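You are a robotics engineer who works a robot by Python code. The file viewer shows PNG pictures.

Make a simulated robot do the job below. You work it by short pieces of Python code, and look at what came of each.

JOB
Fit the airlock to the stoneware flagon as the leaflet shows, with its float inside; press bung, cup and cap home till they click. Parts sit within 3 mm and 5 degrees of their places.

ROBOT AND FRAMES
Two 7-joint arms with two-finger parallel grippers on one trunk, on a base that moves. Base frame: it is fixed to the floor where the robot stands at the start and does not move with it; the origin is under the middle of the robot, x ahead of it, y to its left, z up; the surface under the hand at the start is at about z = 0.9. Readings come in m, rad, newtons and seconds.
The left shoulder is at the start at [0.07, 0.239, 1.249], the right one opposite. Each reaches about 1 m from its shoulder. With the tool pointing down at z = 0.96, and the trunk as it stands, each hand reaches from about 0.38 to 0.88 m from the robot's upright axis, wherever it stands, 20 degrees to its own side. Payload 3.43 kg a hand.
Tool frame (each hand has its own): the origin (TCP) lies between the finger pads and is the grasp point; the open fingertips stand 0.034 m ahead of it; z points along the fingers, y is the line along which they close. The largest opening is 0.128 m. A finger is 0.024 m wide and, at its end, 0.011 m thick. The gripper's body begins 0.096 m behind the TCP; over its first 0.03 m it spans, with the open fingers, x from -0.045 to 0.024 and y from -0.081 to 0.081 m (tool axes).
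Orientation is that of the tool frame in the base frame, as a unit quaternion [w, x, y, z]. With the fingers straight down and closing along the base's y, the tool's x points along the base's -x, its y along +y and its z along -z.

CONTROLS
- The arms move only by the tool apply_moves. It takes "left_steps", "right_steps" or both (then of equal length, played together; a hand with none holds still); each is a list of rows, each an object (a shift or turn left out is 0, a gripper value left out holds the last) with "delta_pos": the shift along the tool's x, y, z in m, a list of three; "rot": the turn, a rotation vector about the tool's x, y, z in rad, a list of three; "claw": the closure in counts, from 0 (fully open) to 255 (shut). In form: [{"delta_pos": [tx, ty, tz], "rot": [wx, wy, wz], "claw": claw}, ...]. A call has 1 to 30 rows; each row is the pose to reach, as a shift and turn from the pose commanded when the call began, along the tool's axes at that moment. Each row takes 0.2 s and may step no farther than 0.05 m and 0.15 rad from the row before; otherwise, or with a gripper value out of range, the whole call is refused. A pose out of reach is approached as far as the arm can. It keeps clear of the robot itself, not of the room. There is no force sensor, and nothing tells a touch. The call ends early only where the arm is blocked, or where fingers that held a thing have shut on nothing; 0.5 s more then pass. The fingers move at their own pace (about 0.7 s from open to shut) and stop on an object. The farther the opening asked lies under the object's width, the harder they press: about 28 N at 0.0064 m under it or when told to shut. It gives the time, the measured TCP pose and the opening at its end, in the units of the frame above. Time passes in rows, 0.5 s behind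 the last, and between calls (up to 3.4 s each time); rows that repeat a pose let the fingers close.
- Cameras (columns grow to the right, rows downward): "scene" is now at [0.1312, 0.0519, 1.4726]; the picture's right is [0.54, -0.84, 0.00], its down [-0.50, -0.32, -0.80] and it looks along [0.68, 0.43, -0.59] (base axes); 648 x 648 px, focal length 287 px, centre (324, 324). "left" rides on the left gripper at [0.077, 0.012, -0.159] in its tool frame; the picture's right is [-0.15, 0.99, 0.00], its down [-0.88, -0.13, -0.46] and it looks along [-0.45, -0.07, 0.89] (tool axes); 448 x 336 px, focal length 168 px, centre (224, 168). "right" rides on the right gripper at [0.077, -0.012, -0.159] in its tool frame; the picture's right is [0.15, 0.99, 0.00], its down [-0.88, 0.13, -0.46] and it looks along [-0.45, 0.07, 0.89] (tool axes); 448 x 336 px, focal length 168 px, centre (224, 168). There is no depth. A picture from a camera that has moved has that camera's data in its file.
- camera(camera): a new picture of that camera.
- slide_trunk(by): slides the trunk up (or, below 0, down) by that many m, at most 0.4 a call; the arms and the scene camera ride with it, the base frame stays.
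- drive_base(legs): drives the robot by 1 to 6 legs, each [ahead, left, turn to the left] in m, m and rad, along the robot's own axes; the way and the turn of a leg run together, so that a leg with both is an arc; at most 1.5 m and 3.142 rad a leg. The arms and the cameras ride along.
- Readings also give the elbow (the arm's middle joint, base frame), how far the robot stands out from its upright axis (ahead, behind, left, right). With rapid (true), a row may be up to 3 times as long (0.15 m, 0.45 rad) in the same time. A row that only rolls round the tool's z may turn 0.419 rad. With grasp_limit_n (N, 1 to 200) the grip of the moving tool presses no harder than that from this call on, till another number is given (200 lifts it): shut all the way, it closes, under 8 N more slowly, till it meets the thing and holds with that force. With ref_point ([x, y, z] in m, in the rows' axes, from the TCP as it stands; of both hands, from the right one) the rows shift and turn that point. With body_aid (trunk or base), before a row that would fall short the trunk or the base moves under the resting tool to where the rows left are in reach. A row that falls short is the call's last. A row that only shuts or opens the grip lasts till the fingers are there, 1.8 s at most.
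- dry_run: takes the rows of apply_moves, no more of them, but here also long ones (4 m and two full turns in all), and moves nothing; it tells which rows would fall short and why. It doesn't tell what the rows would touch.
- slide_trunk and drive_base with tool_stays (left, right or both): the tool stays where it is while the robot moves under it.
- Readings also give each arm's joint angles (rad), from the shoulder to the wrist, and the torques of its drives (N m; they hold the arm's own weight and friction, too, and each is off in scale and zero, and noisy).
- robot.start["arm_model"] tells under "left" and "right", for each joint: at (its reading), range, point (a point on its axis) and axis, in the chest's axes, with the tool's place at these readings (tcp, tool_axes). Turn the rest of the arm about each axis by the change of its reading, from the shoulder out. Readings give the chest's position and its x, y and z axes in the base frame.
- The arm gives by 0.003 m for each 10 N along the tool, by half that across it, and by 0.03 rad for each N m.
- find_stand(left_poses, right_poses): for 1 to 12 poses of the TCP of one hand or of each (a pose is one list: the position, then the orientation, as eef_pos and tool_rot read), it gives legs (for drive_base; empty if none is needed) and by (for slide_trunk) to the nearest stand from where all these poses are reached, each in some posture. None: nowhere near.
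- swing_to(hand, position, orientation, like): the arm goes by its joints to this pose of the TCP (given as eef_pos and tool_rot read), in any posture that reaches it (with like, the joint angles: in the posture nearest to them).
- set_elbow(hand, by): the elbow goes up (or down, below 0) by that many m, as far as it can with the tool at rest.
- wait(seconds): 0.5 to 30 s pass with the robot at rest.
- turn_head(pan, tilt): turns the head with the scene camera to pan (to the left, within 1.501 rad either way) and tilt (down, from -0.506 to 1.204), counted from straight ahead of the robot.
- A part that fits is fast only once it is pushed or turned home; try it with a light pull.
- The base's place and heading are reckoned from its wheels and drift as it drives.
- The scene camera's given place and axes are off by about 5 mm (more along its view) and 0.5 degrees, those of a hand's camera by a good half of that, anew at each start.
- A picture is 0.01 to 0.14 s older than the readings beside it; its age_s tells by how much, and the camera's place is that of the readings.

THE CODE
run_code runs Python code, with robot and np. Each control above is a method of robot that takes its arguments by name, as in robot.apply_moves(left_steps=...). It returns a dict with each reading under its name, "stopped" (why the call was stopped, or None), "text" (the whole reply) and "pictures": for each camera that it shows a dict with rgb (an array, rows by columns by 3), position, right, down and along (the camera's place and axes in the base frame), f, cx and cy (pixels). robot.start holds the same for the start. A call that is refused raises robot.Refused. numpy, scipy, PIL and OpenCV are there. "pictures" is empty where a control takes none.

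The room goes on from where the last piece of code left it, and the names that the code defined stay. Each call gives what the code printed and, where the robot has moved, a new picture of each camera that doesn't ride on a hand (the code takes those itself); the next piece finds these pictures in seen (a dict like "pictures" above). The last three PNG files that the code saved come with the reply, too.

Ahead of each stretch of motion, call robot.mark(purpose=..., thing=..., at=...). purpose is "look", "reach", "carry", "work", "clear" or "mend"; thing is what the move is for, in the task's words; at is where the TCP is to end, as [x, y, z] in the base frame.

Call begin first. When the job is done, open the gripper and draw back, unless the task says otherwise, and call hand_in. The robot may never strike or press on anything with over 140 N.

Request:
begin()

```text
The code runs in /workdir/runs/start0.
time_s: 0.0
left_eef_pos: [0.4454, 0.5389, 1.3506]
left_tool_rot: [0.0, -0.001, 1.0, 0.0]
left_gripper_width: 0.1282
left_joint angles: [-0.049, 2.213, 0.302, 1.597, 2.227, -1.745, 0.204]
left_joint torques: [11.94, 28.37, 10.6, -5.11, 0.05, 0.02, 0.2]
left_elbow: [0.1156, 0.5782, 1.5116]
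right_eef_pos: [0.5868, 0.1056, 1.3199]
right_tool_rot: [0.0, 0.001, 1.0, -0.001]
right_gripper_width: 0.1279
right_joint angles: [1.963, -0.063, -1.279, 1.096, -1.323, 1.97, -1.874]
right_joint torques: [27.0, 4.93, 9.32, -1.3, 0.03, -0.1, 0.12]
right_elbow: [0.4617, -0.1791, 1.4192]
trunk travel left (down, up): [-0.729, 0.211]
robot x, y, heading: [0.0016, -0.0021, -0.004]
stands out: [0.637, 0.299, 0.66, 0.3]
chest position: [0.0044, 0.0033, 1.2479]
chest axes: [[1.0, 0.0, -0.0035], [0.0, 1.0, -0.0023], [0.0035, 0.0023, 1.0]]
head pan, tilt: [0.567, 0.632]
at 0 s; pictures: scene
```

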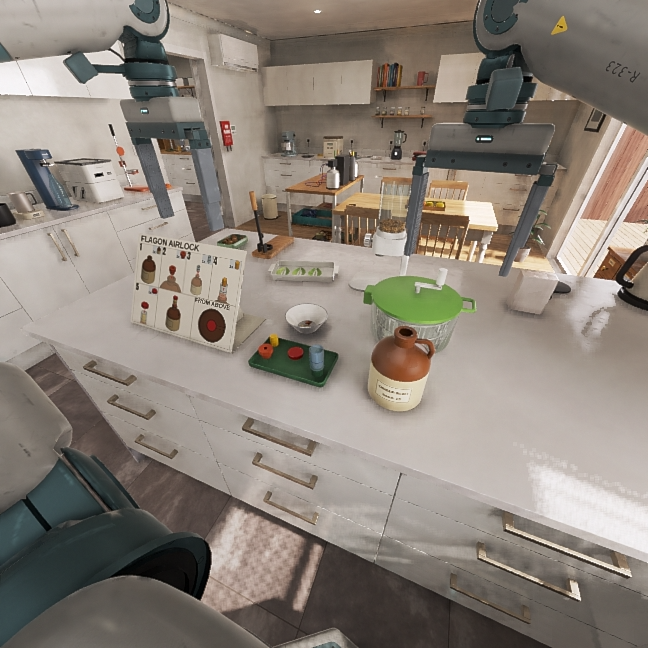

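```python
from PIL import Image
import cv2, json
print({k:(v if k not in('pictures','text') else None) for k,v in robot.start.items()})
def save(rgb,name,box=None,s=1):
    im=Image.fromarray(np.asarray(rgb).astype(np.uint8))
    if box: im=im.crop(box)
    if s!=1: im=im.resize((int(im.width*s),int(im.height*s)),Image.LANCZOS)
    im.save(name)
S0=robot.camera(camera='scene')['pictures']['scene']
L0=robot.camera(camera='left')['pictures']['left']
R0=robot.camera(camera='right')['pictures']['right']
for p in (S0,L0,R0): print({k:v for k,v in p.items() if k!='rgb'})
save(S0['rgb'],'a.png',(120,220,280,370),6)
save(L0['rgb'],'l.png',None,2)
save(R0['rgb'],'r.png',None,2)
```

```text
{'stopped': None, 'text': None, 'time_s': 0.0, 'left_eef_pos': [0.4454, 0.5389, 1.3506], 'left_tool_rot': [0.0, -0.001, 1.0, 0.0], 'left_gripper_width': 0.1282, 'left_joint angles': [-0.049, 2.213, 0.302, 1.597, 2.227, -1.745, 0.204], 'left_joint torques': [11.94, 28.37, 10.6, -5.11, 0.05, 0.02, 0.2], 'left_elbow': [0.1156, 0.5782, 1.5116], 'right_eef_pos': [0.5868, 0.1056, 1.3199], 'right_tool_rot': [0.0, 0.001, 1.0, -0.001], 'right_gripper_width': 0.1279, 'right_joint angles': [1.963, -0.063, -1.279, 1.096, -1.323, 1.97, -1.874], 'right_joint torques': [27.0, 4.93, 9.32, -1.3, 0.03, -0.1, 0.12], 'right_elbow': [0.4617, -0.1791, 1.4192], 'trunk travel left (down, up)': [-0.729, 0.211], 'robot x, y, heading': [0.0016, -0.0021, -0.004], 'stands out': [0.637, 0.299, 0.66, 0.3], 'chest position': [0.0044, 0.0033, 1.2479], 'chest axes': [[1.0, 0.0, -0.0035], [0.0, 1.0, -0.0023], [0.0035, 0.0023, 1.0]], 'head pan, tilt': [0.567, 0.632], 'pictures': None, 'arm_model': {'left': {'at': [-0.04817, 2.21255, 0.30212, 1.59698, 2.22756, -1.74533, 0.20438], 'range': [[-1.15192, 2.96706], [-0.40143, 2.56563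], [-2.56563, 2.56563], [0.03491, 2.51327], [-2.86234, 2.86234], [-2.00713, 2.00713], [-3.00197, 3.00197]], 'point': [[0.0657, 0.1604, 0.001], [0.0657, 0.2366, 0.0011], [0.0691, 0.3394, 0.0782], [0.1086, 0.5733, 0.2644], [0.2141, 0.5778, 0.3035], [0.4346, 0.5322, 0.3445], [0.4349, 0.5324, 0.2895]], 'axis': [[0.0, -1.0, -0.0023], [0.999, 0.0001, -0.0447], [-0.0267, -0.7997, -0.5998], [0.263, 0.5732, -0.776], [-0.9634, 0.1994, -0.1792], [-0.2018, -0.9794, -0.0051], [-0.0066, -0.0038, 1.0]], 'slides': [False, False, False, False, False, False, False], 'tcp': [0.4361, 0.5331, 0.1085], 'tool_axes': [[-1.0, -0.0011, -0.0066], [-0.0011, 1.0, 0.0038], [0.0066, 0.0038, -1.0]]}, 'right': {'at': [1.9635, -0.06318, -1.27915, 1.09519, -1.32296, 1.9696, -1.87379], 'range': [[-1.15192, 2.96706], [-0.40143, 2.56563], [-2.56563, 2.56563], [0.03491, 2.51327], [-2.86234, 2.86234], [-2.00713, 2.00713], [-3.00197, 3.00197]], 'point': [[0.0657, -0.1662, 0.0002], [0.0657, -0.2423, 0.0], [0.184, -0.2343, 0.0496], [0.4547, -0.1844, 0.1731], [0.5133, -0.1024, 0.223], [0.5758, 0.0986, 0.313], [0.5762, 0.0988, 0.258]], 'axis': [[0.0, -1.0, -0.0023], [0.3859, 0.0021, -0.9225], [0.9207, 0.0623, 0.3853], [-0.3529, -0.289, 0.8899], [0.2732, 0.8778, 0.3935], [-0.9541, 0.2994, -0.0055], [0.0069, 0.0036, -1.0]], 'slides': [False, False, False, False, False, False, False], 'tcp': [0.5775, 0.0994, 0.077], 'tool_axes': [[-1.0, 0.001, -0.0069], [0.001, 1.0, 0.0036], [0.0069, 0.0036, -1.0]]}}}
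{'position': array([0.1312, 0.0519, 1.4726]), 'right': array([ 5.379e-01, -8.430e-01,  1.000e-04]), 'down': array([-0.5011, -0.3199, -0.8041]), 'along': array([ 0.6778,  0.4325, -0.5945]), 'f': 287.3, 'cx': 324.0, 'cy': 324.0, 'age_s': 0.045}
{'position': array([0.3679, 0.5502, 1.5122]), 'right': array([1.459e-01, 9.893e-01, 7.000e-04]), 'down': array([ 0.8812, -0.1303,  0.4543]), 'along': array([ 0.4496, -0.0657, -0.8908]), 'f': 168.5, 'cx': 224.0, 'cy': 168.0, 'age_s': 0.041}
{'position': array([0.5088, 0.0942, 1.4807]), 'right': array([-0.1456,  0.9894, -0.0012]), 'down': array([0.8806, 0.1302, 0.4556]), 'along': array([ 0.4509,  0.0652, -0.8902]), 'f': 168.5, 'cx': 224.0, 'cy': 168.0, 'age_s': 0.043}
at 0 s; pictures: a.png, l.png, r.png
```

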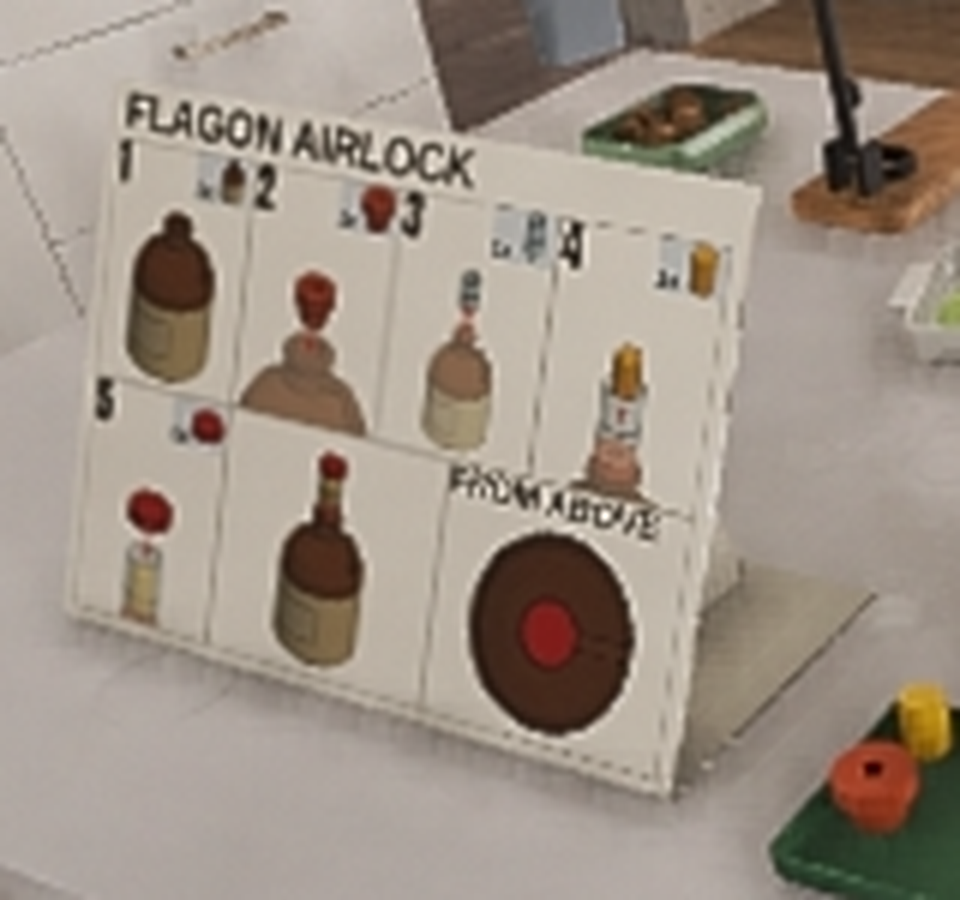

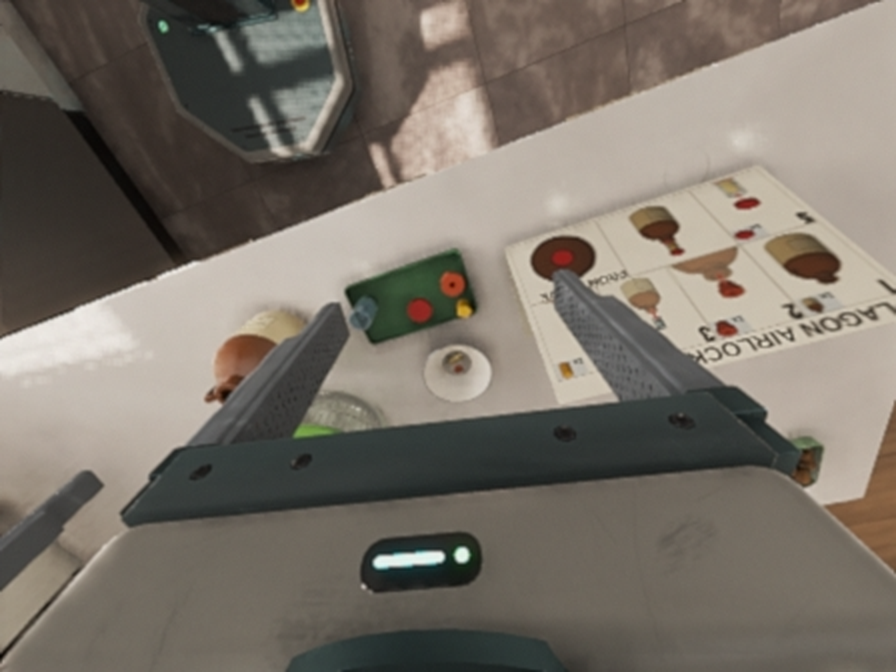

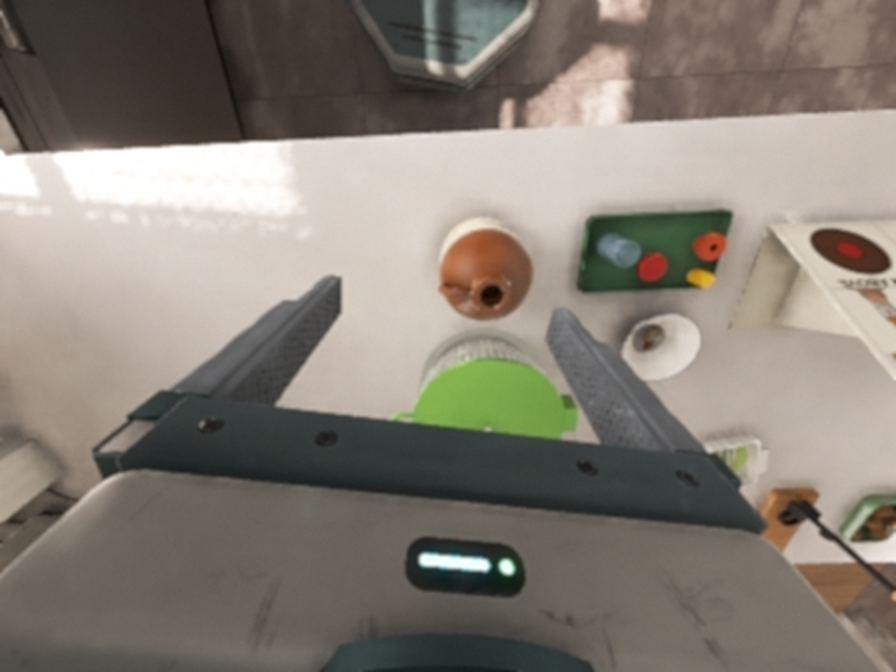

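```python
def avgpic(cam,n=6):
    ps=[robot.camera(camera=cam)['pictures'][cam] for _ in range(n)]
    p=dict(ps[-1]); p['rgb']=np.mean([np.asarray(q['rgb'],float) for q in ps],0)
    return p
S0=avgpic('scene'); L0=avgpic('left'); R0=avgpic('right')
def zoom(p,name,box,s=8,grid=10):
    from PIL import ImageDraw
    im=Image.fromarray(np.clip(p['rgb'],0,255).astype(np.uint8)).crop(box)
    im=im.resize((int(im.width*s),int(im.height*s)),Image.BICUBIC)
    d=ImageDraw.Draw(im)
    if grid:
        for x in range((box[0]//grid+1)*grid,box[2],grid):
            d.line([((x-box[0])*s,0),((x-box[0])*s,8)],fill=(255,255,0)); d.text(((x-box[0])*s+2,8),str(x),fill=(255,255,0))
        for y in range((box[1]//grid+1)*grid,box[3],grid):
            d.line([(0,(y-box[1])*s),(8,(y-box[1])*s)],fill=(255,255,0)); d.text((10,(y-box[1])*s-4),str(y),fill=(255,255,0))
    im.save(name)
zoom(S0,'a.png',(240,320,350,395),10)
zoom(S0,'b.png',(350,310,450,420),9)
zoom(R0,'c.png',(210,95,380,170),7)
```

```text
at 0 s; pictures: a.png, b.png, c.png
```

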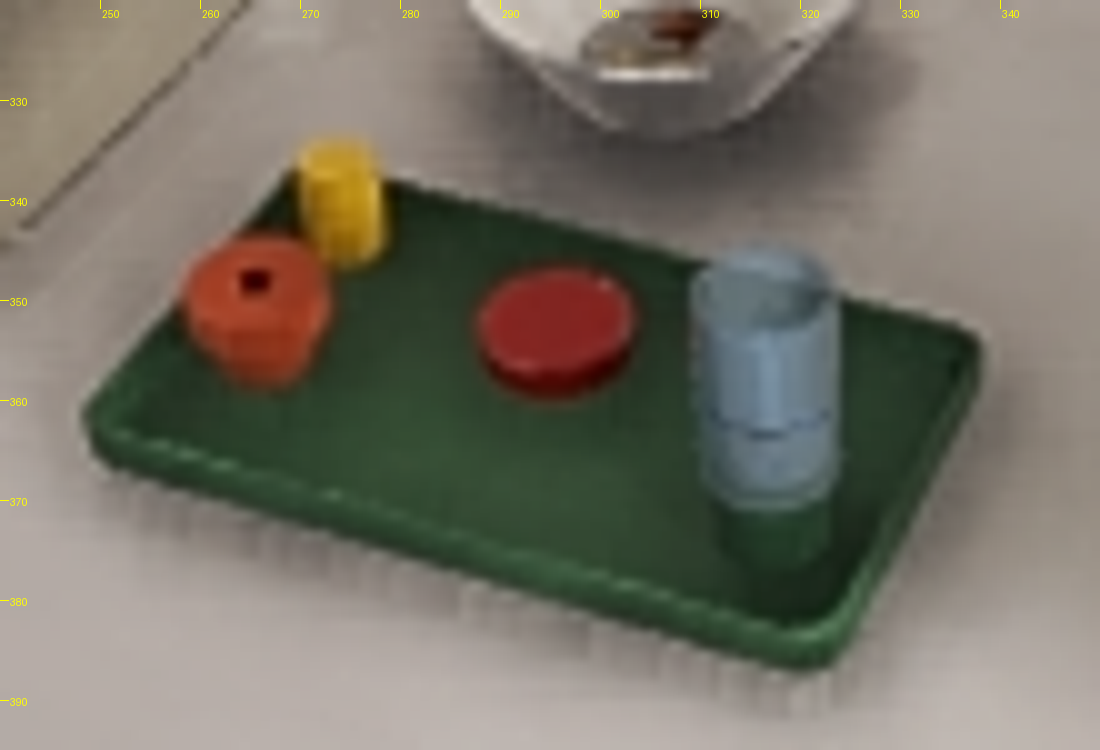

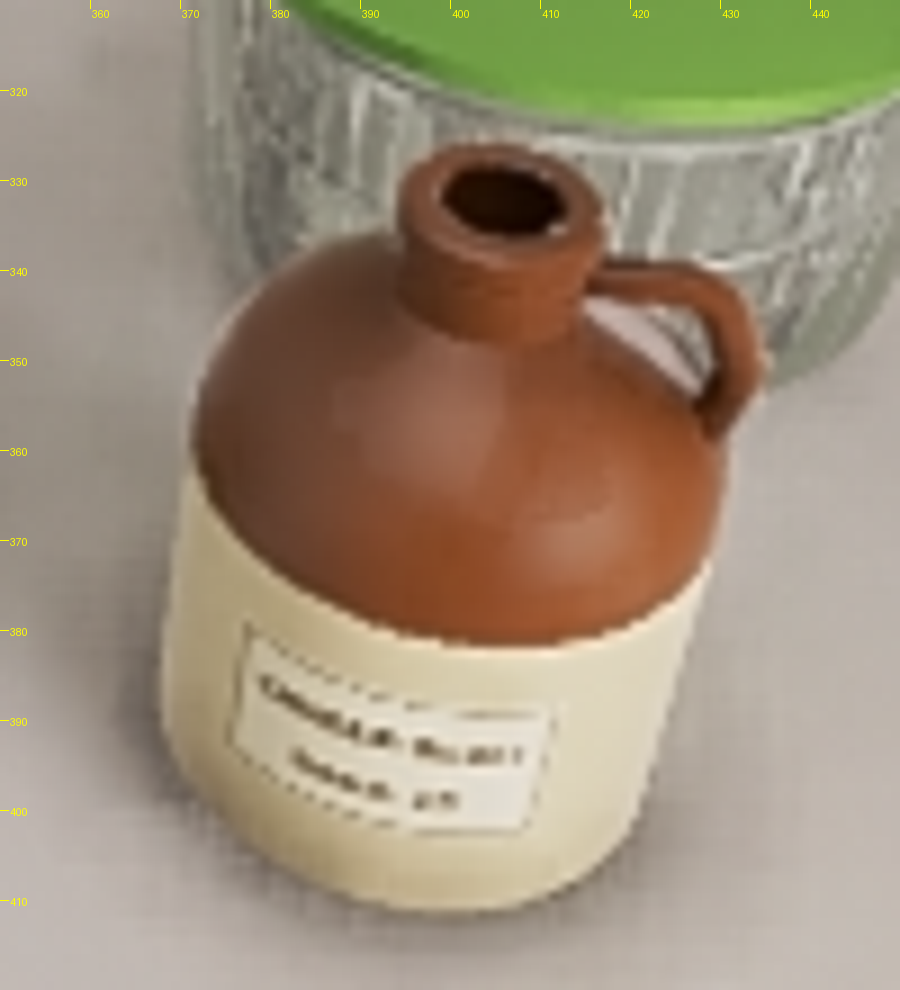

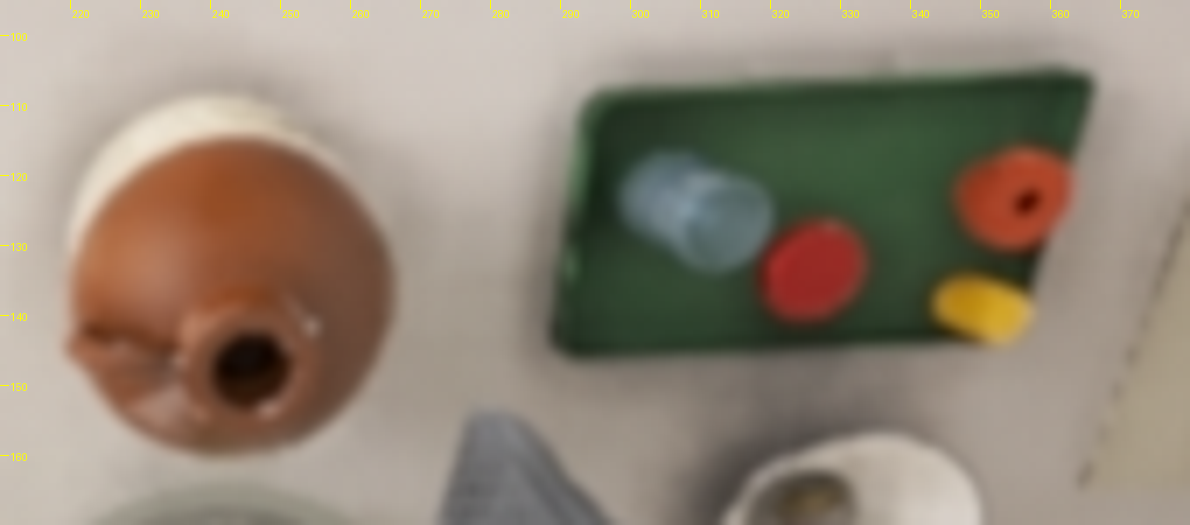

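```python
zoom(L0,'a.png',(165,115,250,180),12)
im=Image.fromarray(L0['rgb'].astype(np.uint8)).crop((245,70,448,210)).resize((203*6,140*6),Image.BICUBIC).rotate(180); im.save('b.png')
# rectified leaflet from scene
src=np.float32([[139.5,234.5],[247,250.5],[232,353],[131,321.5]]); dst=np.float32([[0,0],[1200,0],[1200,1000],[0,1000]])
H=cv2.getPerspectiveTransform(src-0.5,dst)
Image.fromarray(np.clip(cv2.warpPerspective(S0['rgb'],H,(1200,1000),flags=cv2.INTER_CUBIC),0,255).astype(np.uint8)).save('c.png')
```

```text
at 0 s; pictures: a.png, b.png, c.png
```

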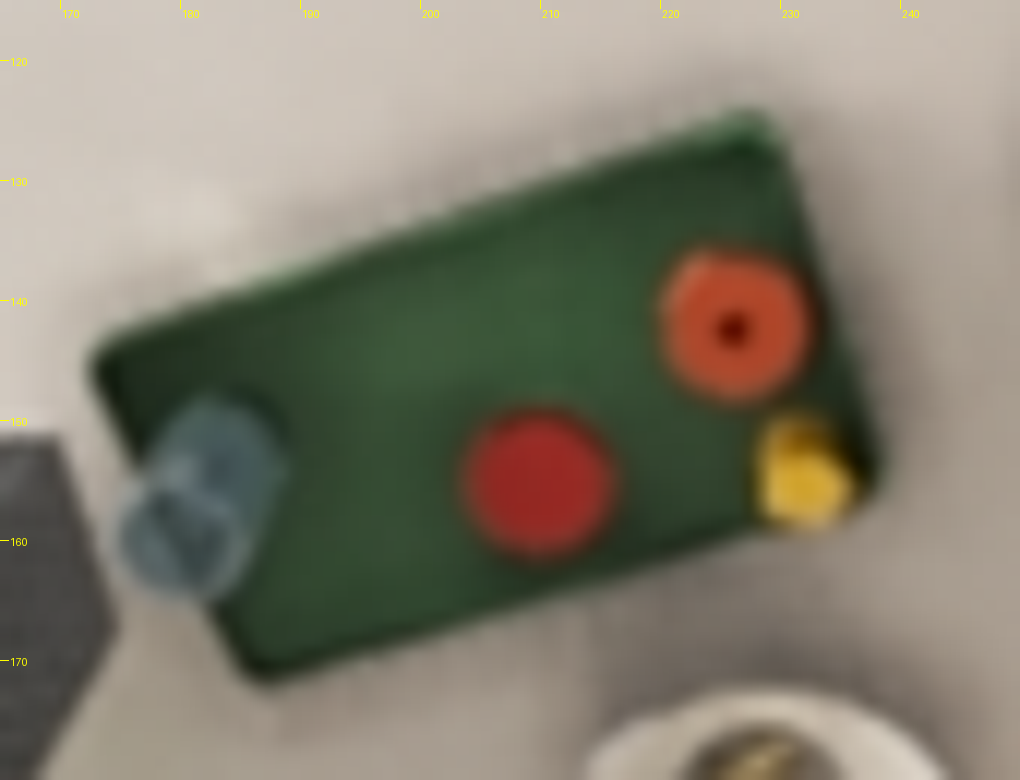

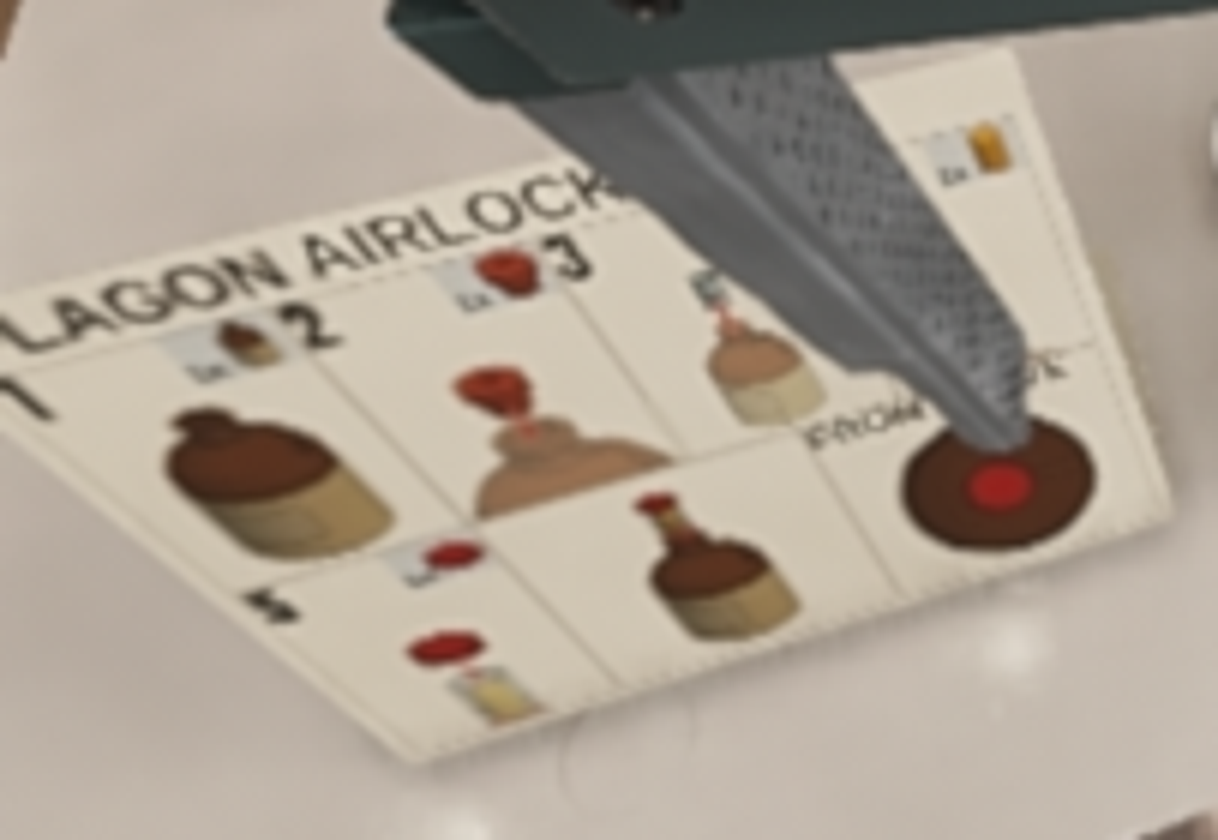

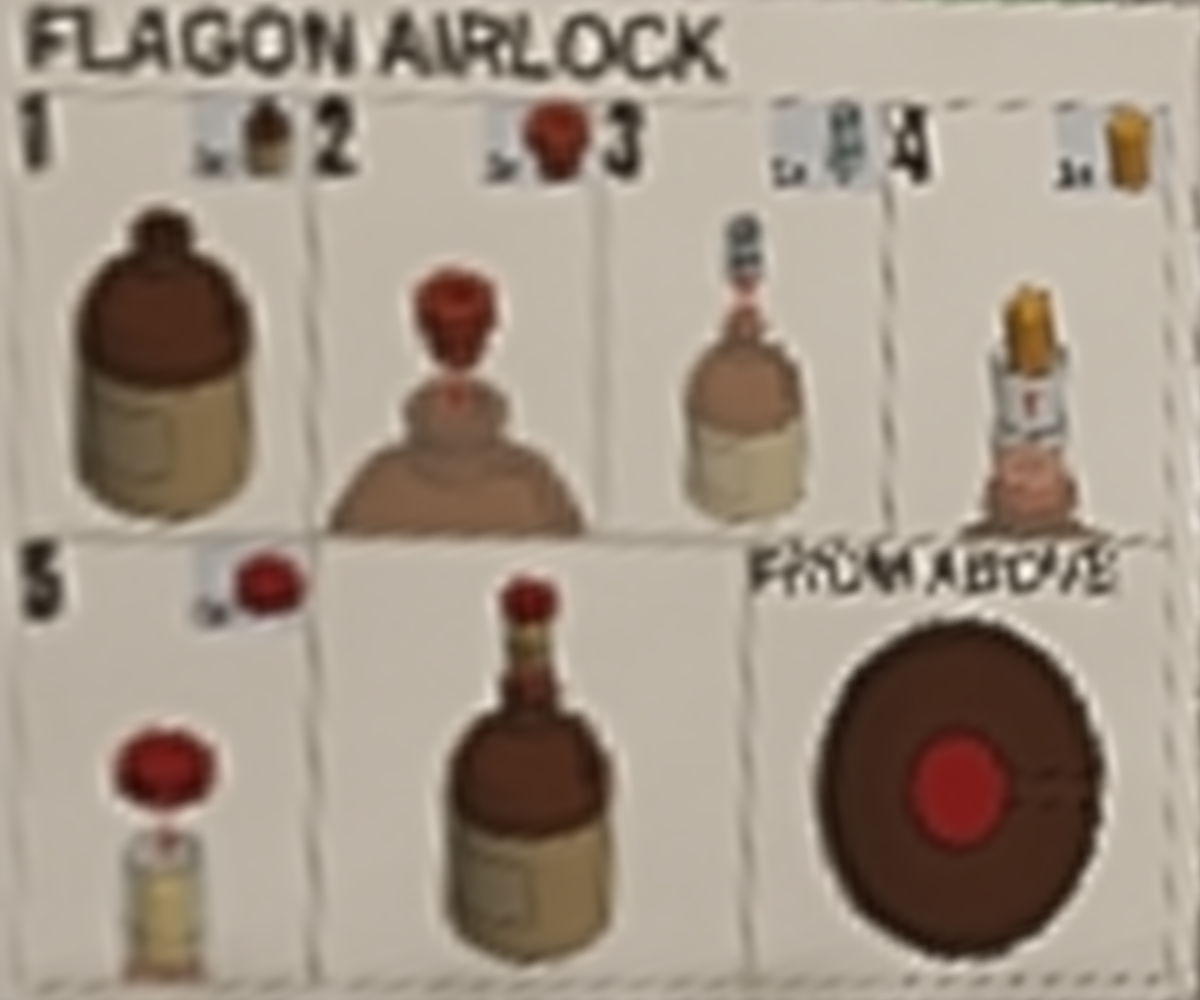

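```python
from scipy.spatial.transform import Rotation as Rot, Slerp
from scipy.optimize import least_squares
def ray(p,u,v):
    d=np.array(p['along'])+np.array(p['right'])*(u-p['cx'])/p['f']+np.array(p['down'])*(v-p['cy'])/p['f']
    return np.array(p['position']),d/np.linalg.norm(d)
def proj(p,X):
    d=np.asarray(X)-np.array(p['position']); z=d@np.array(p['along'])
    return np.stack([p['cx']+p['f']*(d@np.array(p['right']))/z,p['cy']+p['f']*(d@np.array(p['down']))/z],-1)
def tri(obs):
    A=np.zeros((3,3));b=np.zeros(3)
    for p,u,v in obs:
        o,d=ray(p,u,v);M=np.eye(3)-np.outer(d,d);A+=M;b+=M@o
    X=np.linalg.solve(A,b)
    return X.round(4),[ (proj(p,X)-[u,v]).round(2) for p,u,v in obs]
def onz(p,u,v,z):
    o,d=ray(p,u,v);return o+d*(z-o[2])/d[2]
print('bung',tri([(S0,265.6,347.9),(R0,356.7,123.7),(L0,226.1,142.4)]))
print('cap',tri([(S0,295.6,352),(R0,326.4,133.8),(L0,210,155.4)]))
print('float',tri([(S0,273.7,336.2),(R0,352.5,139.8),(L0,232.3,155.6)]))
print('cup top',tri([(S0,316.4,348.8),(R0,313.2,126.6),(L0,180.1,160.2)]))
print('mouth',tri([(S0,406,332.1),(R0,245.9,147.6)]))
print('tray corner',tri([(S0,321,385),(R0,293.5,108.5),(L0,172.7,145)]))
print('tray corner',tri([(S0,338,354),(R0,289.2,145),(L0,186,172)]))
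print('tray corner',tri([(S0,248.5,362),(R0,366,105.5),(L0,228.5,124.3)]))
```

```text
bung (array([0.5637, 0.53  , 0.9301]), [array([-1.14, -0.65]), array([-1.25, -0.91]), array([0.16, 0.85])])
cap (array([0.6128, 0.4606, 0.9105]), [array([-0.94, -0.57]), array([-1.01, -0.91]), array([0.21, 0.74])])
float (array([0.6174, 0.5453, 0.929 ]), [array([-0.94, -0.39]), array([-0.92, -0.49]), array([0.01, 0.56])])
cup top (array([0.5848, 0.3667, 0.9861]), [array([-0.8 , -0.01]), array([-0.52, -0.68]), array([0.11, 0.81])])
mouth (array([0.6452, 0.1679, 1.0845]), [array([-0.42, -0.15]), array([-0.39, -0.03])])
tray corner (array([0.5509, 0.3282, 0.905 ]), [array([0.21, 0.11]), array([ 0.17, -0.51]), array([0.21, 0.37])])
tray corner (array([0.6709, 0.3501, 0.9097]), [array([-0.54,  0.06]), array([-0.32, -0.69]), array([0.14, 0.76])])
tray corner (array([0.507 , 0.5468, 0.9106]), [array([-1.46, -0.32]), array([-1. , -1.1]), array([0.13, 1.41])])
at 0 s; pictures: none, as the robot has not moved
```

```python
print('leaf low right',tri([(S0,232,352.7),(L0,253,123.5),(R0,384,112)]))
print('leaf top right',tri([(S0,247,250.7),(L0,279,201.5)]))
print('leaf low left',tri([(S0,131,321.5),(L0,379,83)]))
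print('bowl',tri([(S0,306.5,315),(L0,229,186.5),(R0,331,173)]))
print('spinner knob',onz(S0,443,269,1.08),onz(S0,418,297,1.04))
def q2R(q): return Rot.from_quat([q[1],q[2],q[3],q[0]])
def R2q(R):
    x,y,z,w=R.as_quat();return [w,x,y,z]
RD=Rot.from_matrix(np.diag([-1.,1,-1]))
def Rdown(yaw_deg): return Rot.from_euler('z',yaw_deg,degrees=True)*RD
cmd={h:[np.array(robot.start[h+'_eef_pos']),q2R(robot.start[h+'_tool_rot'])] for h in('left','right')}
def rows_of(h,poses):
    p0,R0_=cmd[h];rows=[]
    for ps in poses:
        r={'delta_pos':R0_.inv().apply(np.array(ps[0])-p0).tolist(),'rot':(R0_.inv()*ps[1]).as_rotvec().tolist()}
        if len(ps)>2 and ps[2] is not None: r['claw']=int(round(ps[2]))
        rows.append(r)
    return rows
for yaw in (0,-15,15):
    r=robot.dry_run(left_steps=rows_of('left',[([0.564,0.53,1.08],Rdown(yaw)),([0.564,0.53,0.95],Rdown(yaw)),([0.564,0.53,1.18],Rdown(yaw)),([0.645,0.168,1.2],Rdown(yaw)),([0.645,0.168,1.12],Rdown(yaw))]))
    print(yaw,r['text'])
# mounts
for h,P in(('left',L0),('right',R0)):
    p,R=cmd[h];print(h,R.inv().apply(P['position']-p),[R.inv().apply(P[k]).round(4) for k in('right','down','along')])
```

```text
leaf low right (array([0.5202, 0.6338, 0.8917]), [array([-1.91,  0.01]), array([-0.4 ,  1.11]), array([-0.97, -0.11])])
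leaf top right (array([0.6678, 0.653 , 1.1562]), [array([-0.19,  0.14]), array([-0.06,  0.23])])
leaf low left (array([0.4495, 1.0585, 0.884 ]), [array([-1.42,  0.14]), array([-1.03,  1.27])])
bowl (array([0.7427, 0.5149, 0.9448]), [array([-1.52, -0.31]), array([-0.17,  0.7 ]), array([-1.24, -0.43])])
spinner knob [1.0193179  0.18074187 1.08      ] [0.88225684 0.20758911 1.04      ]
0 left hand would fall short: row 4, 5 (row 4: the arm would meet the other arm; short by 0.042 m and 0.0 rad; the last pose is in reach with the trunk moved by 0.1 m; with body_aid the robot looks for a place from which the rows are in reach)
-15 left hand would fall short: row 4, 5 (row 4: the arm would meet the other arm; short by 0.042 m and 0.0 rad; the last pose is in reach with the trunk moved by 0.1 m; with body_aid the robot looks for a place from which the rows are in reach)
15 left hand would fall short: row 4, 5 (row 4: the arm would meet the other arm; short by 0.042 m and 0.0 rad; the last pose is in reach with the trunk moved by 0.1 m; with body_aid the robot looks for a place from which the rows are in reach)
left [ 0.07747725  0.01145498 -0.1616    ] [array([-1.479e-01,  9.890e-01, -7.000e-04]), array([-0.8809, -0.1321, -0.4543]), array([-0.4495, -0.0666,  0.8908])]
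right [ 0.07797672 -0.01187755 -0.16077672] [array([ 1.476e-01,  9.891e-01, -8.000e-04]), array([-0.8803,  0.131 , -0.4559]), array([-0.4508,  0.0679,  0.8901])]
at 0 s; pictures: scene
```

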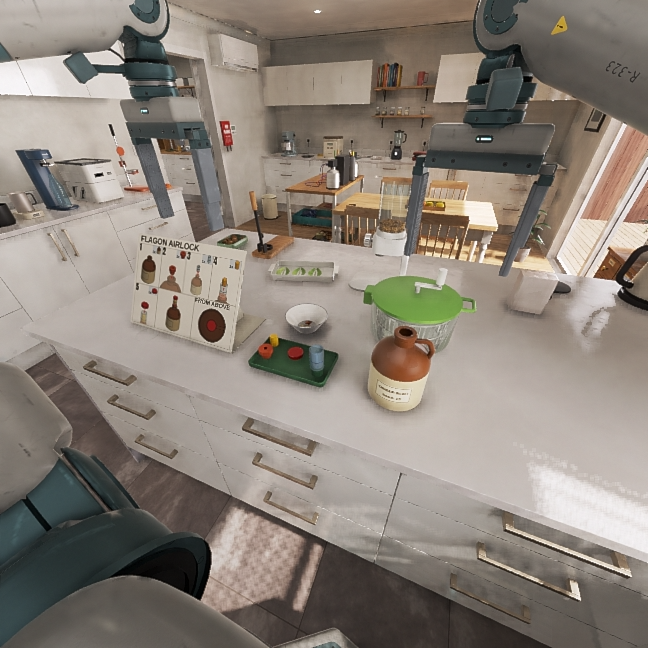

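```python
def claw(w): return float(np.clip(255*(1-w/0.128),0,255))
grip={'left':0,'right':0}
def sstep(t): return t*t*(3-2*t)
def path(h,pts,R1=None,n=None,c1=None,v=0.2):
    """smooth Bezier-free path: corner-rounded polyline from the commanded pose through pts"""
    p0,Ra=cmd[h]; R1=Ra if R1 is None else R1
    P=np.array([p0]+[np.array(p,float) for p in pts])
    for _ in range(4):
        if len(P)<3: break
        Q=[P[0]]
        for i in range(len(P)-1):
            if i>0: Q.append(.75*P[i]+.25*P[i+1])
            if i<len(P)-2: Q.append(.25*P[i]+.75*P[i+1])
        Q.append(P[-1]);P=np.array(Q)
    s=np.r_[0,np.cumsum(np.linalg.norm(np.diff(P,axis=0),axis=1))]
    rv=(Ra.inv()*R1).as_rotvec()
    if n is None: n=int(max(2,np.ceil(1.5*s[-1]/(v*0.2)),np.ceil(1.5*np.linalg.norm(rv)/0.13)))
    out=[]
    for i in range(1,n+1):
        t=sstep(i/n)
        p=np.array([np.interp(t*s[-1],s,P[:,k]) for k in range(3)])
        out.append((p,Ra*Rot.from_rotvec(rv*t),None if c1 is None else grip[h]+(c1-grip[h])*t))
    return out
log=[]
def show(r,hs=('left',)):
    print('t',r['time_s'],'stopped',r['stopped'])
    for h in hs:
        p=np.array(r[h+'_eef_pos']);R=q2R(r[h+'_tool_rot'])
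        print(h,'pos',p,'err mm',((p-cmd[h][0])*1000).round(1),'rot err deg',np.degrees((R*cmd[h][1].inv()).as_rotvec()).round(2),'w',r[h+'_gripper_width'])
        print('  q',r[h+'_joint angles'],'tau',r[h+'_joint torques'])
    print('  chest',r['chest position'],'base',r['robot x, y, heading'])
def go(left=None,right=None,quiet=False,**kw):
    a={}
    if left: a['left_steps']=rows_of('left',left)
    if right: a['right_steps']=rows_of('right',right)
    r=robot.apply_moves(**a,**kw)
    for h,ps in(('left',left),('right',right)):
        if ps:
            cmd[h]=[np.array(ps[-1][0],float),ps[-1][1]]
            for q in ps:
                if len(q)>2 and q[2] is not None: grip[h]=q[2]
    log.append((r,cmd['left'][0].copy()))
    if not quiet or r['stopped']: show(r,[h for h,ps in(('left',left),('right',right)) if ps])
    return r
N=np.array([0.645,0.168,1.125])
Rr=Rot.from_euler('z',-13,degrees=True)*Rot.from_euler('x',42,degrees=True)*RD
D=0.23
pr=N-Rr.apply([0.077+0.107*D,-0.012+0.793*D,-0.159+1.118*D])
print(pr,'cam',pr+Rr.apply([.077,-.012,-.159]),'tips',pr+Rr.apply([0,.075,.034]),pr+Rr.apply([0,-.075,.034]))
fake=dict(position=pr+Rr.apply([.077,-.012,-.159]),right=Rr.apply([.1476,.9891,0]),down=Rr.apply([-.8803,.131,-.4559]),along=Rr.apply([-.4508,.0679,.8901]),f=168.5,cx=224,cy=168)
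print([proj(fake,[.645,.168,z]).round() for z in(1.06,1.085,1.12,1.16,1.2)])
PL=path('left',[[0.545,0.53,1.2],[0.564,0.529,1.01]],Rdown(0),n=13,c1=claw(0.066))
PR=path('right',[[0.63,-0.03,1.25],pr],Rr,n=13)
print(robot.dry_run(left_steps=rows_of('left',PL),right_steps=rows_of('right',PR))['text'])
```

```text
[ 0.70074925 -0.04222175  1.08391907] cam [ 0.59978376 -0.13725464  1.19404953] tips [0.71840482 0.03425296 1.10883694] [ 0.69332914 -0.07436175  1.00846735]
[array([312.,  79.]), array([328.,  81.]), array([355.,  83.]), array([391.,  87.]), array([438.,  92.])]
every row is in reach
at 0 s; pictures: scene
```

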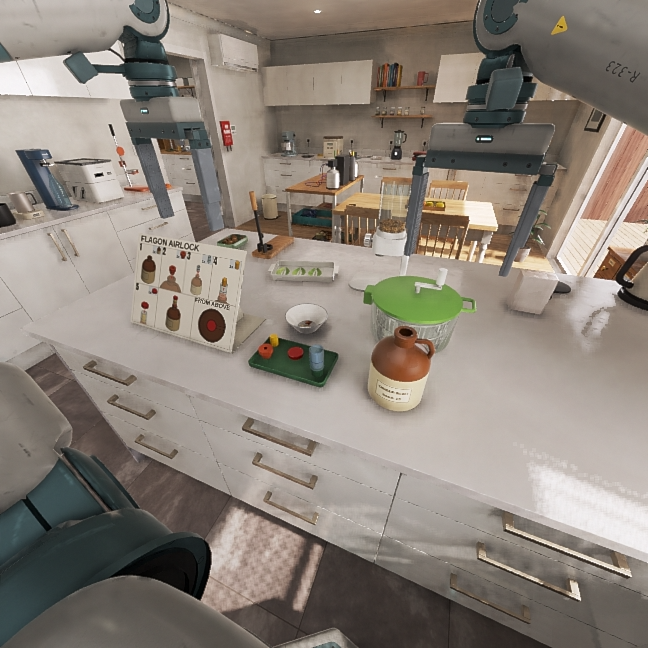

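```python
robot.mark(purpose='reach',thing='bung (right hand makes room over the flagon)',at=[0.564,0.529,1.01])
r=go(PL,PR)
def snap(r,cams=('scene','left','right'),n=6):
    out=[]
    for c in cams:
        p=avgpic(c,n);p['cam']=c
        for h in('left','right'):
            p[h+'_tcp']=np.array(r[h+'_eef_pos']);p[h+'_R']=q2R(r[h+'_tool_rot'])
        p['w']=r['left_gripper_width']
        out.append(p)
    return out
S1,L1,R1=snap(r)
for p,c in((S0,'scene'),(L0,'left'),(R0,'right')): p['cam']=c
save(L1['rgb'],'a.png',None,2.5);save(R1['rgb'],'b.png',None,2.5)
for h,P in(('left',L1),('right',R1)):
    p,R=P[h+'_tcp'],P[h+'_R'];print(h,R.inv().apply(P['position']-p),[R.inv().apply(P[k]).round(4) for k in('right','down','along')])
print({k:v for k,v in S1.items() if k in('position','right','down','along')})
```

```text
t 3.8 stopped None
left pos [0.5637 0.5266 1.0135] err mm [-0.3 -2.4  3.5] rot err deg [-0.11  0.    0.  ] w 0.0668
  q [-0.759, 2.164, 0.328, 1.672, 1.995, -1.045, 0.309] tau [23.06, 20.49, 10.52, -2.49, 0.07, -0.15, 0.12]
right pos [ 0.6998 -0.0447  1.0854] err mm [-0.9 -2.5  1.5] rot err deg [-0.04 -0.11  0.17] w 0.1279
  q [1.436, 0.588, -1.311, 1.567, -1.391, 1.075, -2.016] tau [28.52, 2.38, 10.75, 1.75, 0.36, -0.69, 0.14]
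  chest [0.005, 0.0004, 1.2492] base [0.0016, -0.0021, -0.004]
left [ 0.0775      0.01138218 -0.15892308] [array([-1.472e-01,  9.891e-01, -8.000e-04]), array([-0.8807, -0.1314, -0.4549]), array([-0.4501, -0.0663,  0.8904])]
right [ 0.07688709 -0.01167805 -0.15938939] [array([ 1.471e-01,  9.891e-01, -4.000e-04]), array([-0.8816,  0.131 , -0.4533]), array([-0.4484,  0.0671,  0.8913])]
{'position': array([0.1321, 0.0499, 1.4718]), 'right': array([ 0.5379, -0.843 , -0.0014]), 'down': array([-0.5017, -0.3188, -0.8042]), 'along': array([ 0.6775,  0.4333, -0.5944])}
at 4 s; pictures: scene, a.png, b.png
```

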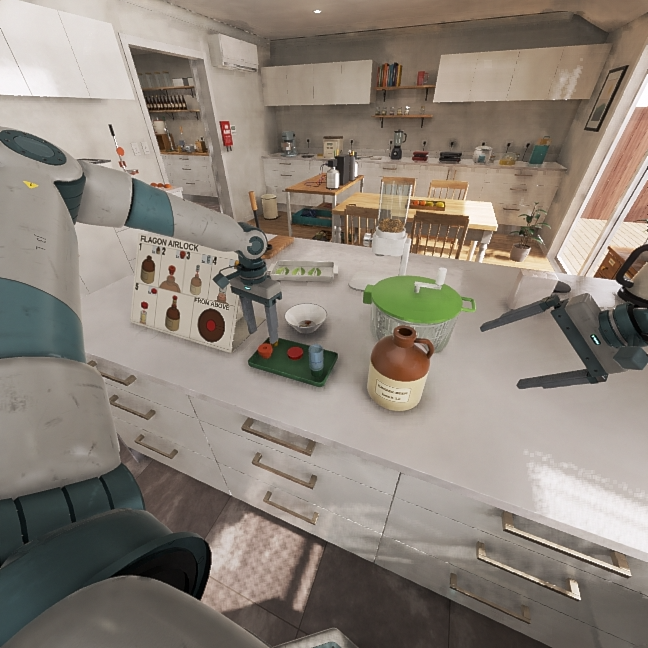

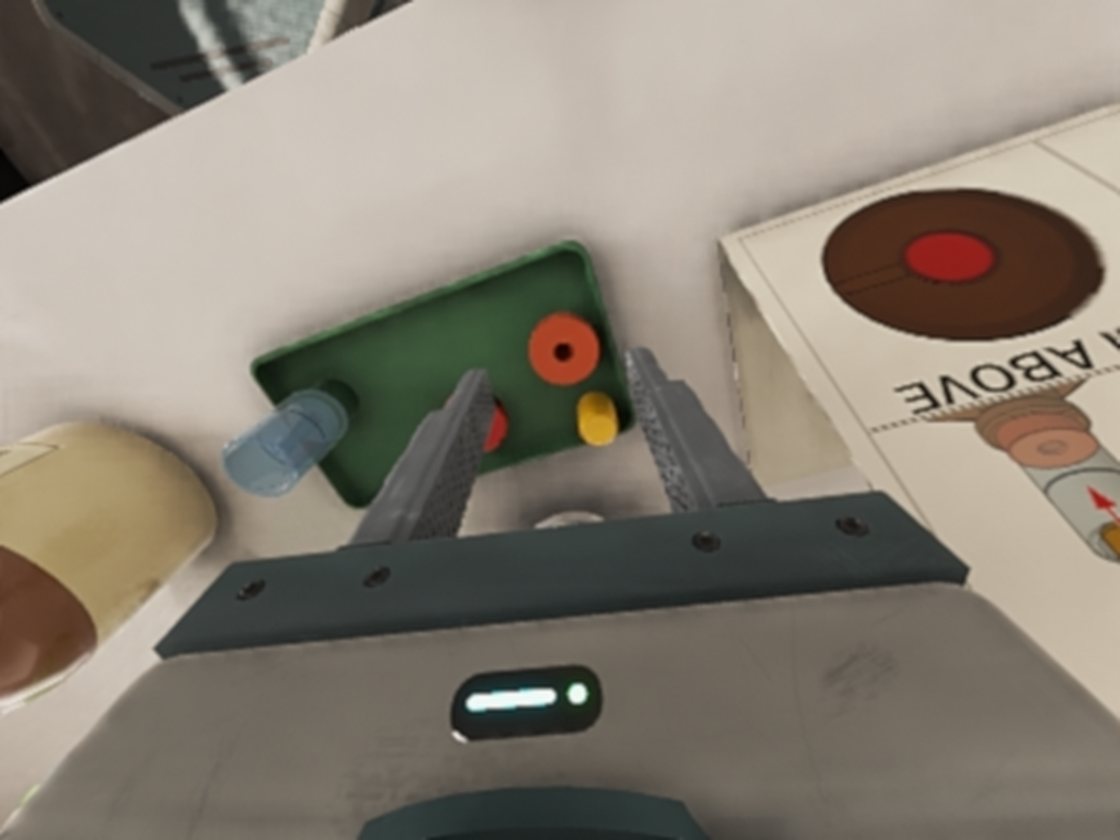

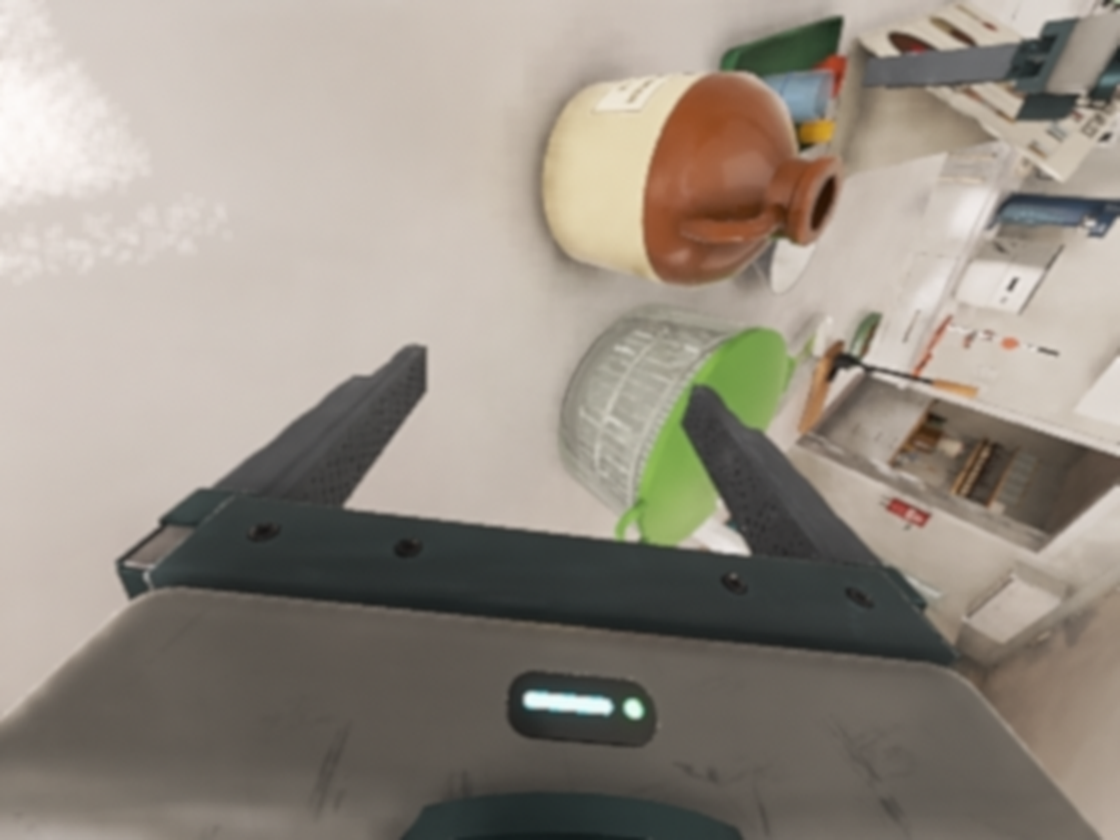

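```python
zoom(L1,'a.png',(170,110,290,200),10)
zoom(L1,'b.png',(80,135,160,210),12)
zoom(R1,'c.png',(280,10,380,110),10)
```

```text
at 4 s; pictures: a.png, b.png, c.png
```

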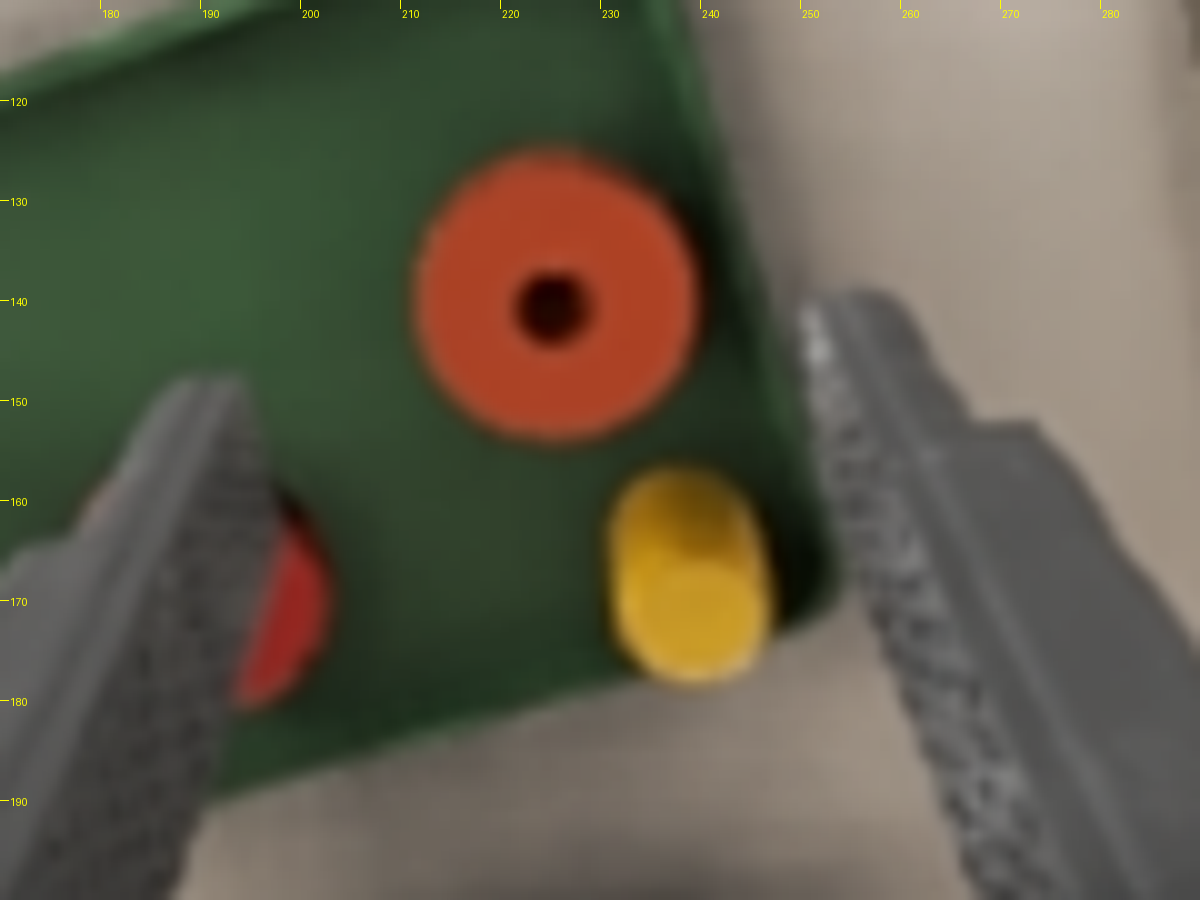

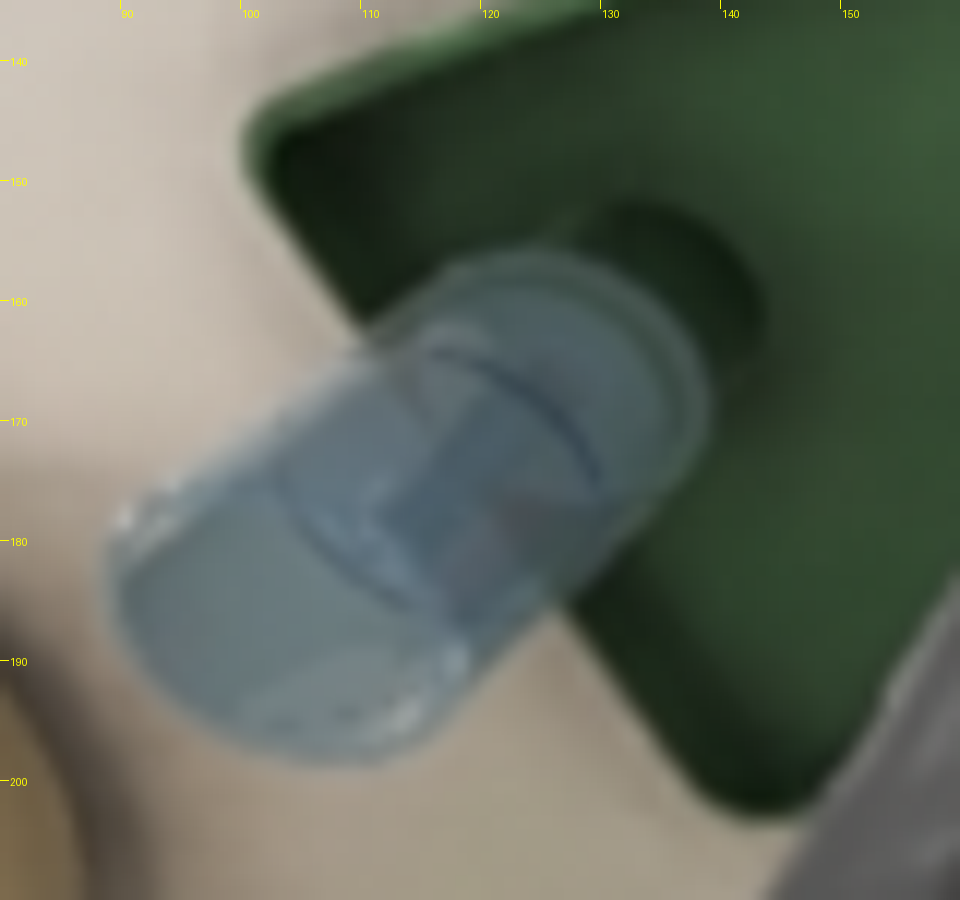

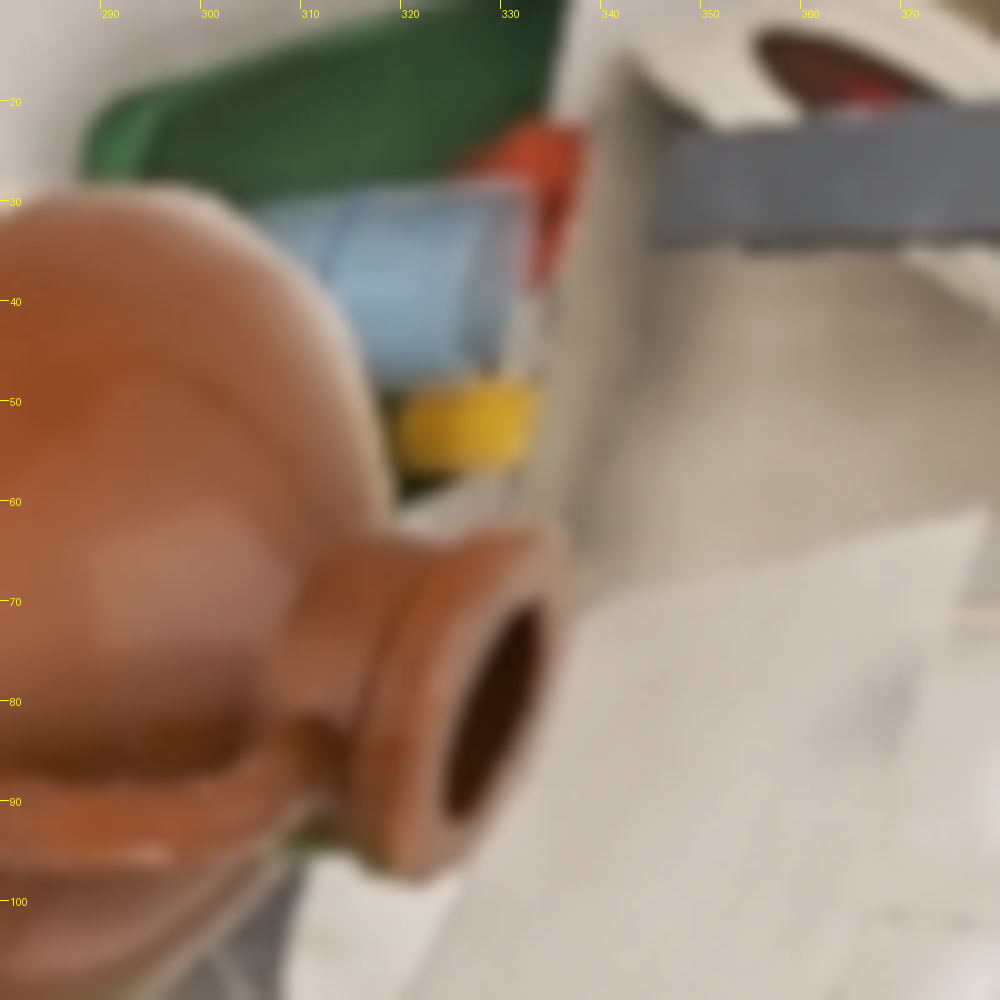

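```python
from PIL import ImageDraw
def circ(c,r,n=48,axis=None):
    t=np.linspace(0,2*np.pi,n+1);return np.array(c)+r*np.c_[np.cos(t),np.sin(t),0*t]
def overlay(p,name,box,s,lines,cam=None,grid=10,gain=1):
    q=dict(p);q['rgb']=255*(np.clip(p['rgb'],0,255)/255)**(1/gain)
    zoom(q,name,box,s,grid);im=Image.open(name);d=ImageDraw.Draw(im)
    for L in lines:
        uv=(proj(cam or p,np.array(L))-box[:2])*s
        d.line([tuple(x) for x in uv],fill=(0,255,255),width=1)
    im.save(name)
def fingers(p,R,w):
    out=[]
    for sg in(-1,1):
        a,b=sg*w/2,sg*(w/2+.011)
        out.append(p+R.apply([[.012,a,.034],[.012,b,.034],[-.012,b,.034],[-.012,a,.034],[.012,a,.034]]))
        for x in(-.012,.012):
            out.append(p+R.apply([[x,a,.034],[x,a,-.05]]))
    return out
F=fingers(L1['left_tcp'],L1['left_R'],0.0665)
overlay(L1,'a.png',(160,120,290,220),9,F)
overlay(S1,'b.png',(230,300,300,370),14,F)
overlay(R1,'c.png',(320,5,400,60),12,F)
```

```text
at 4 s; pictures: a.png, b.png, c.png
```

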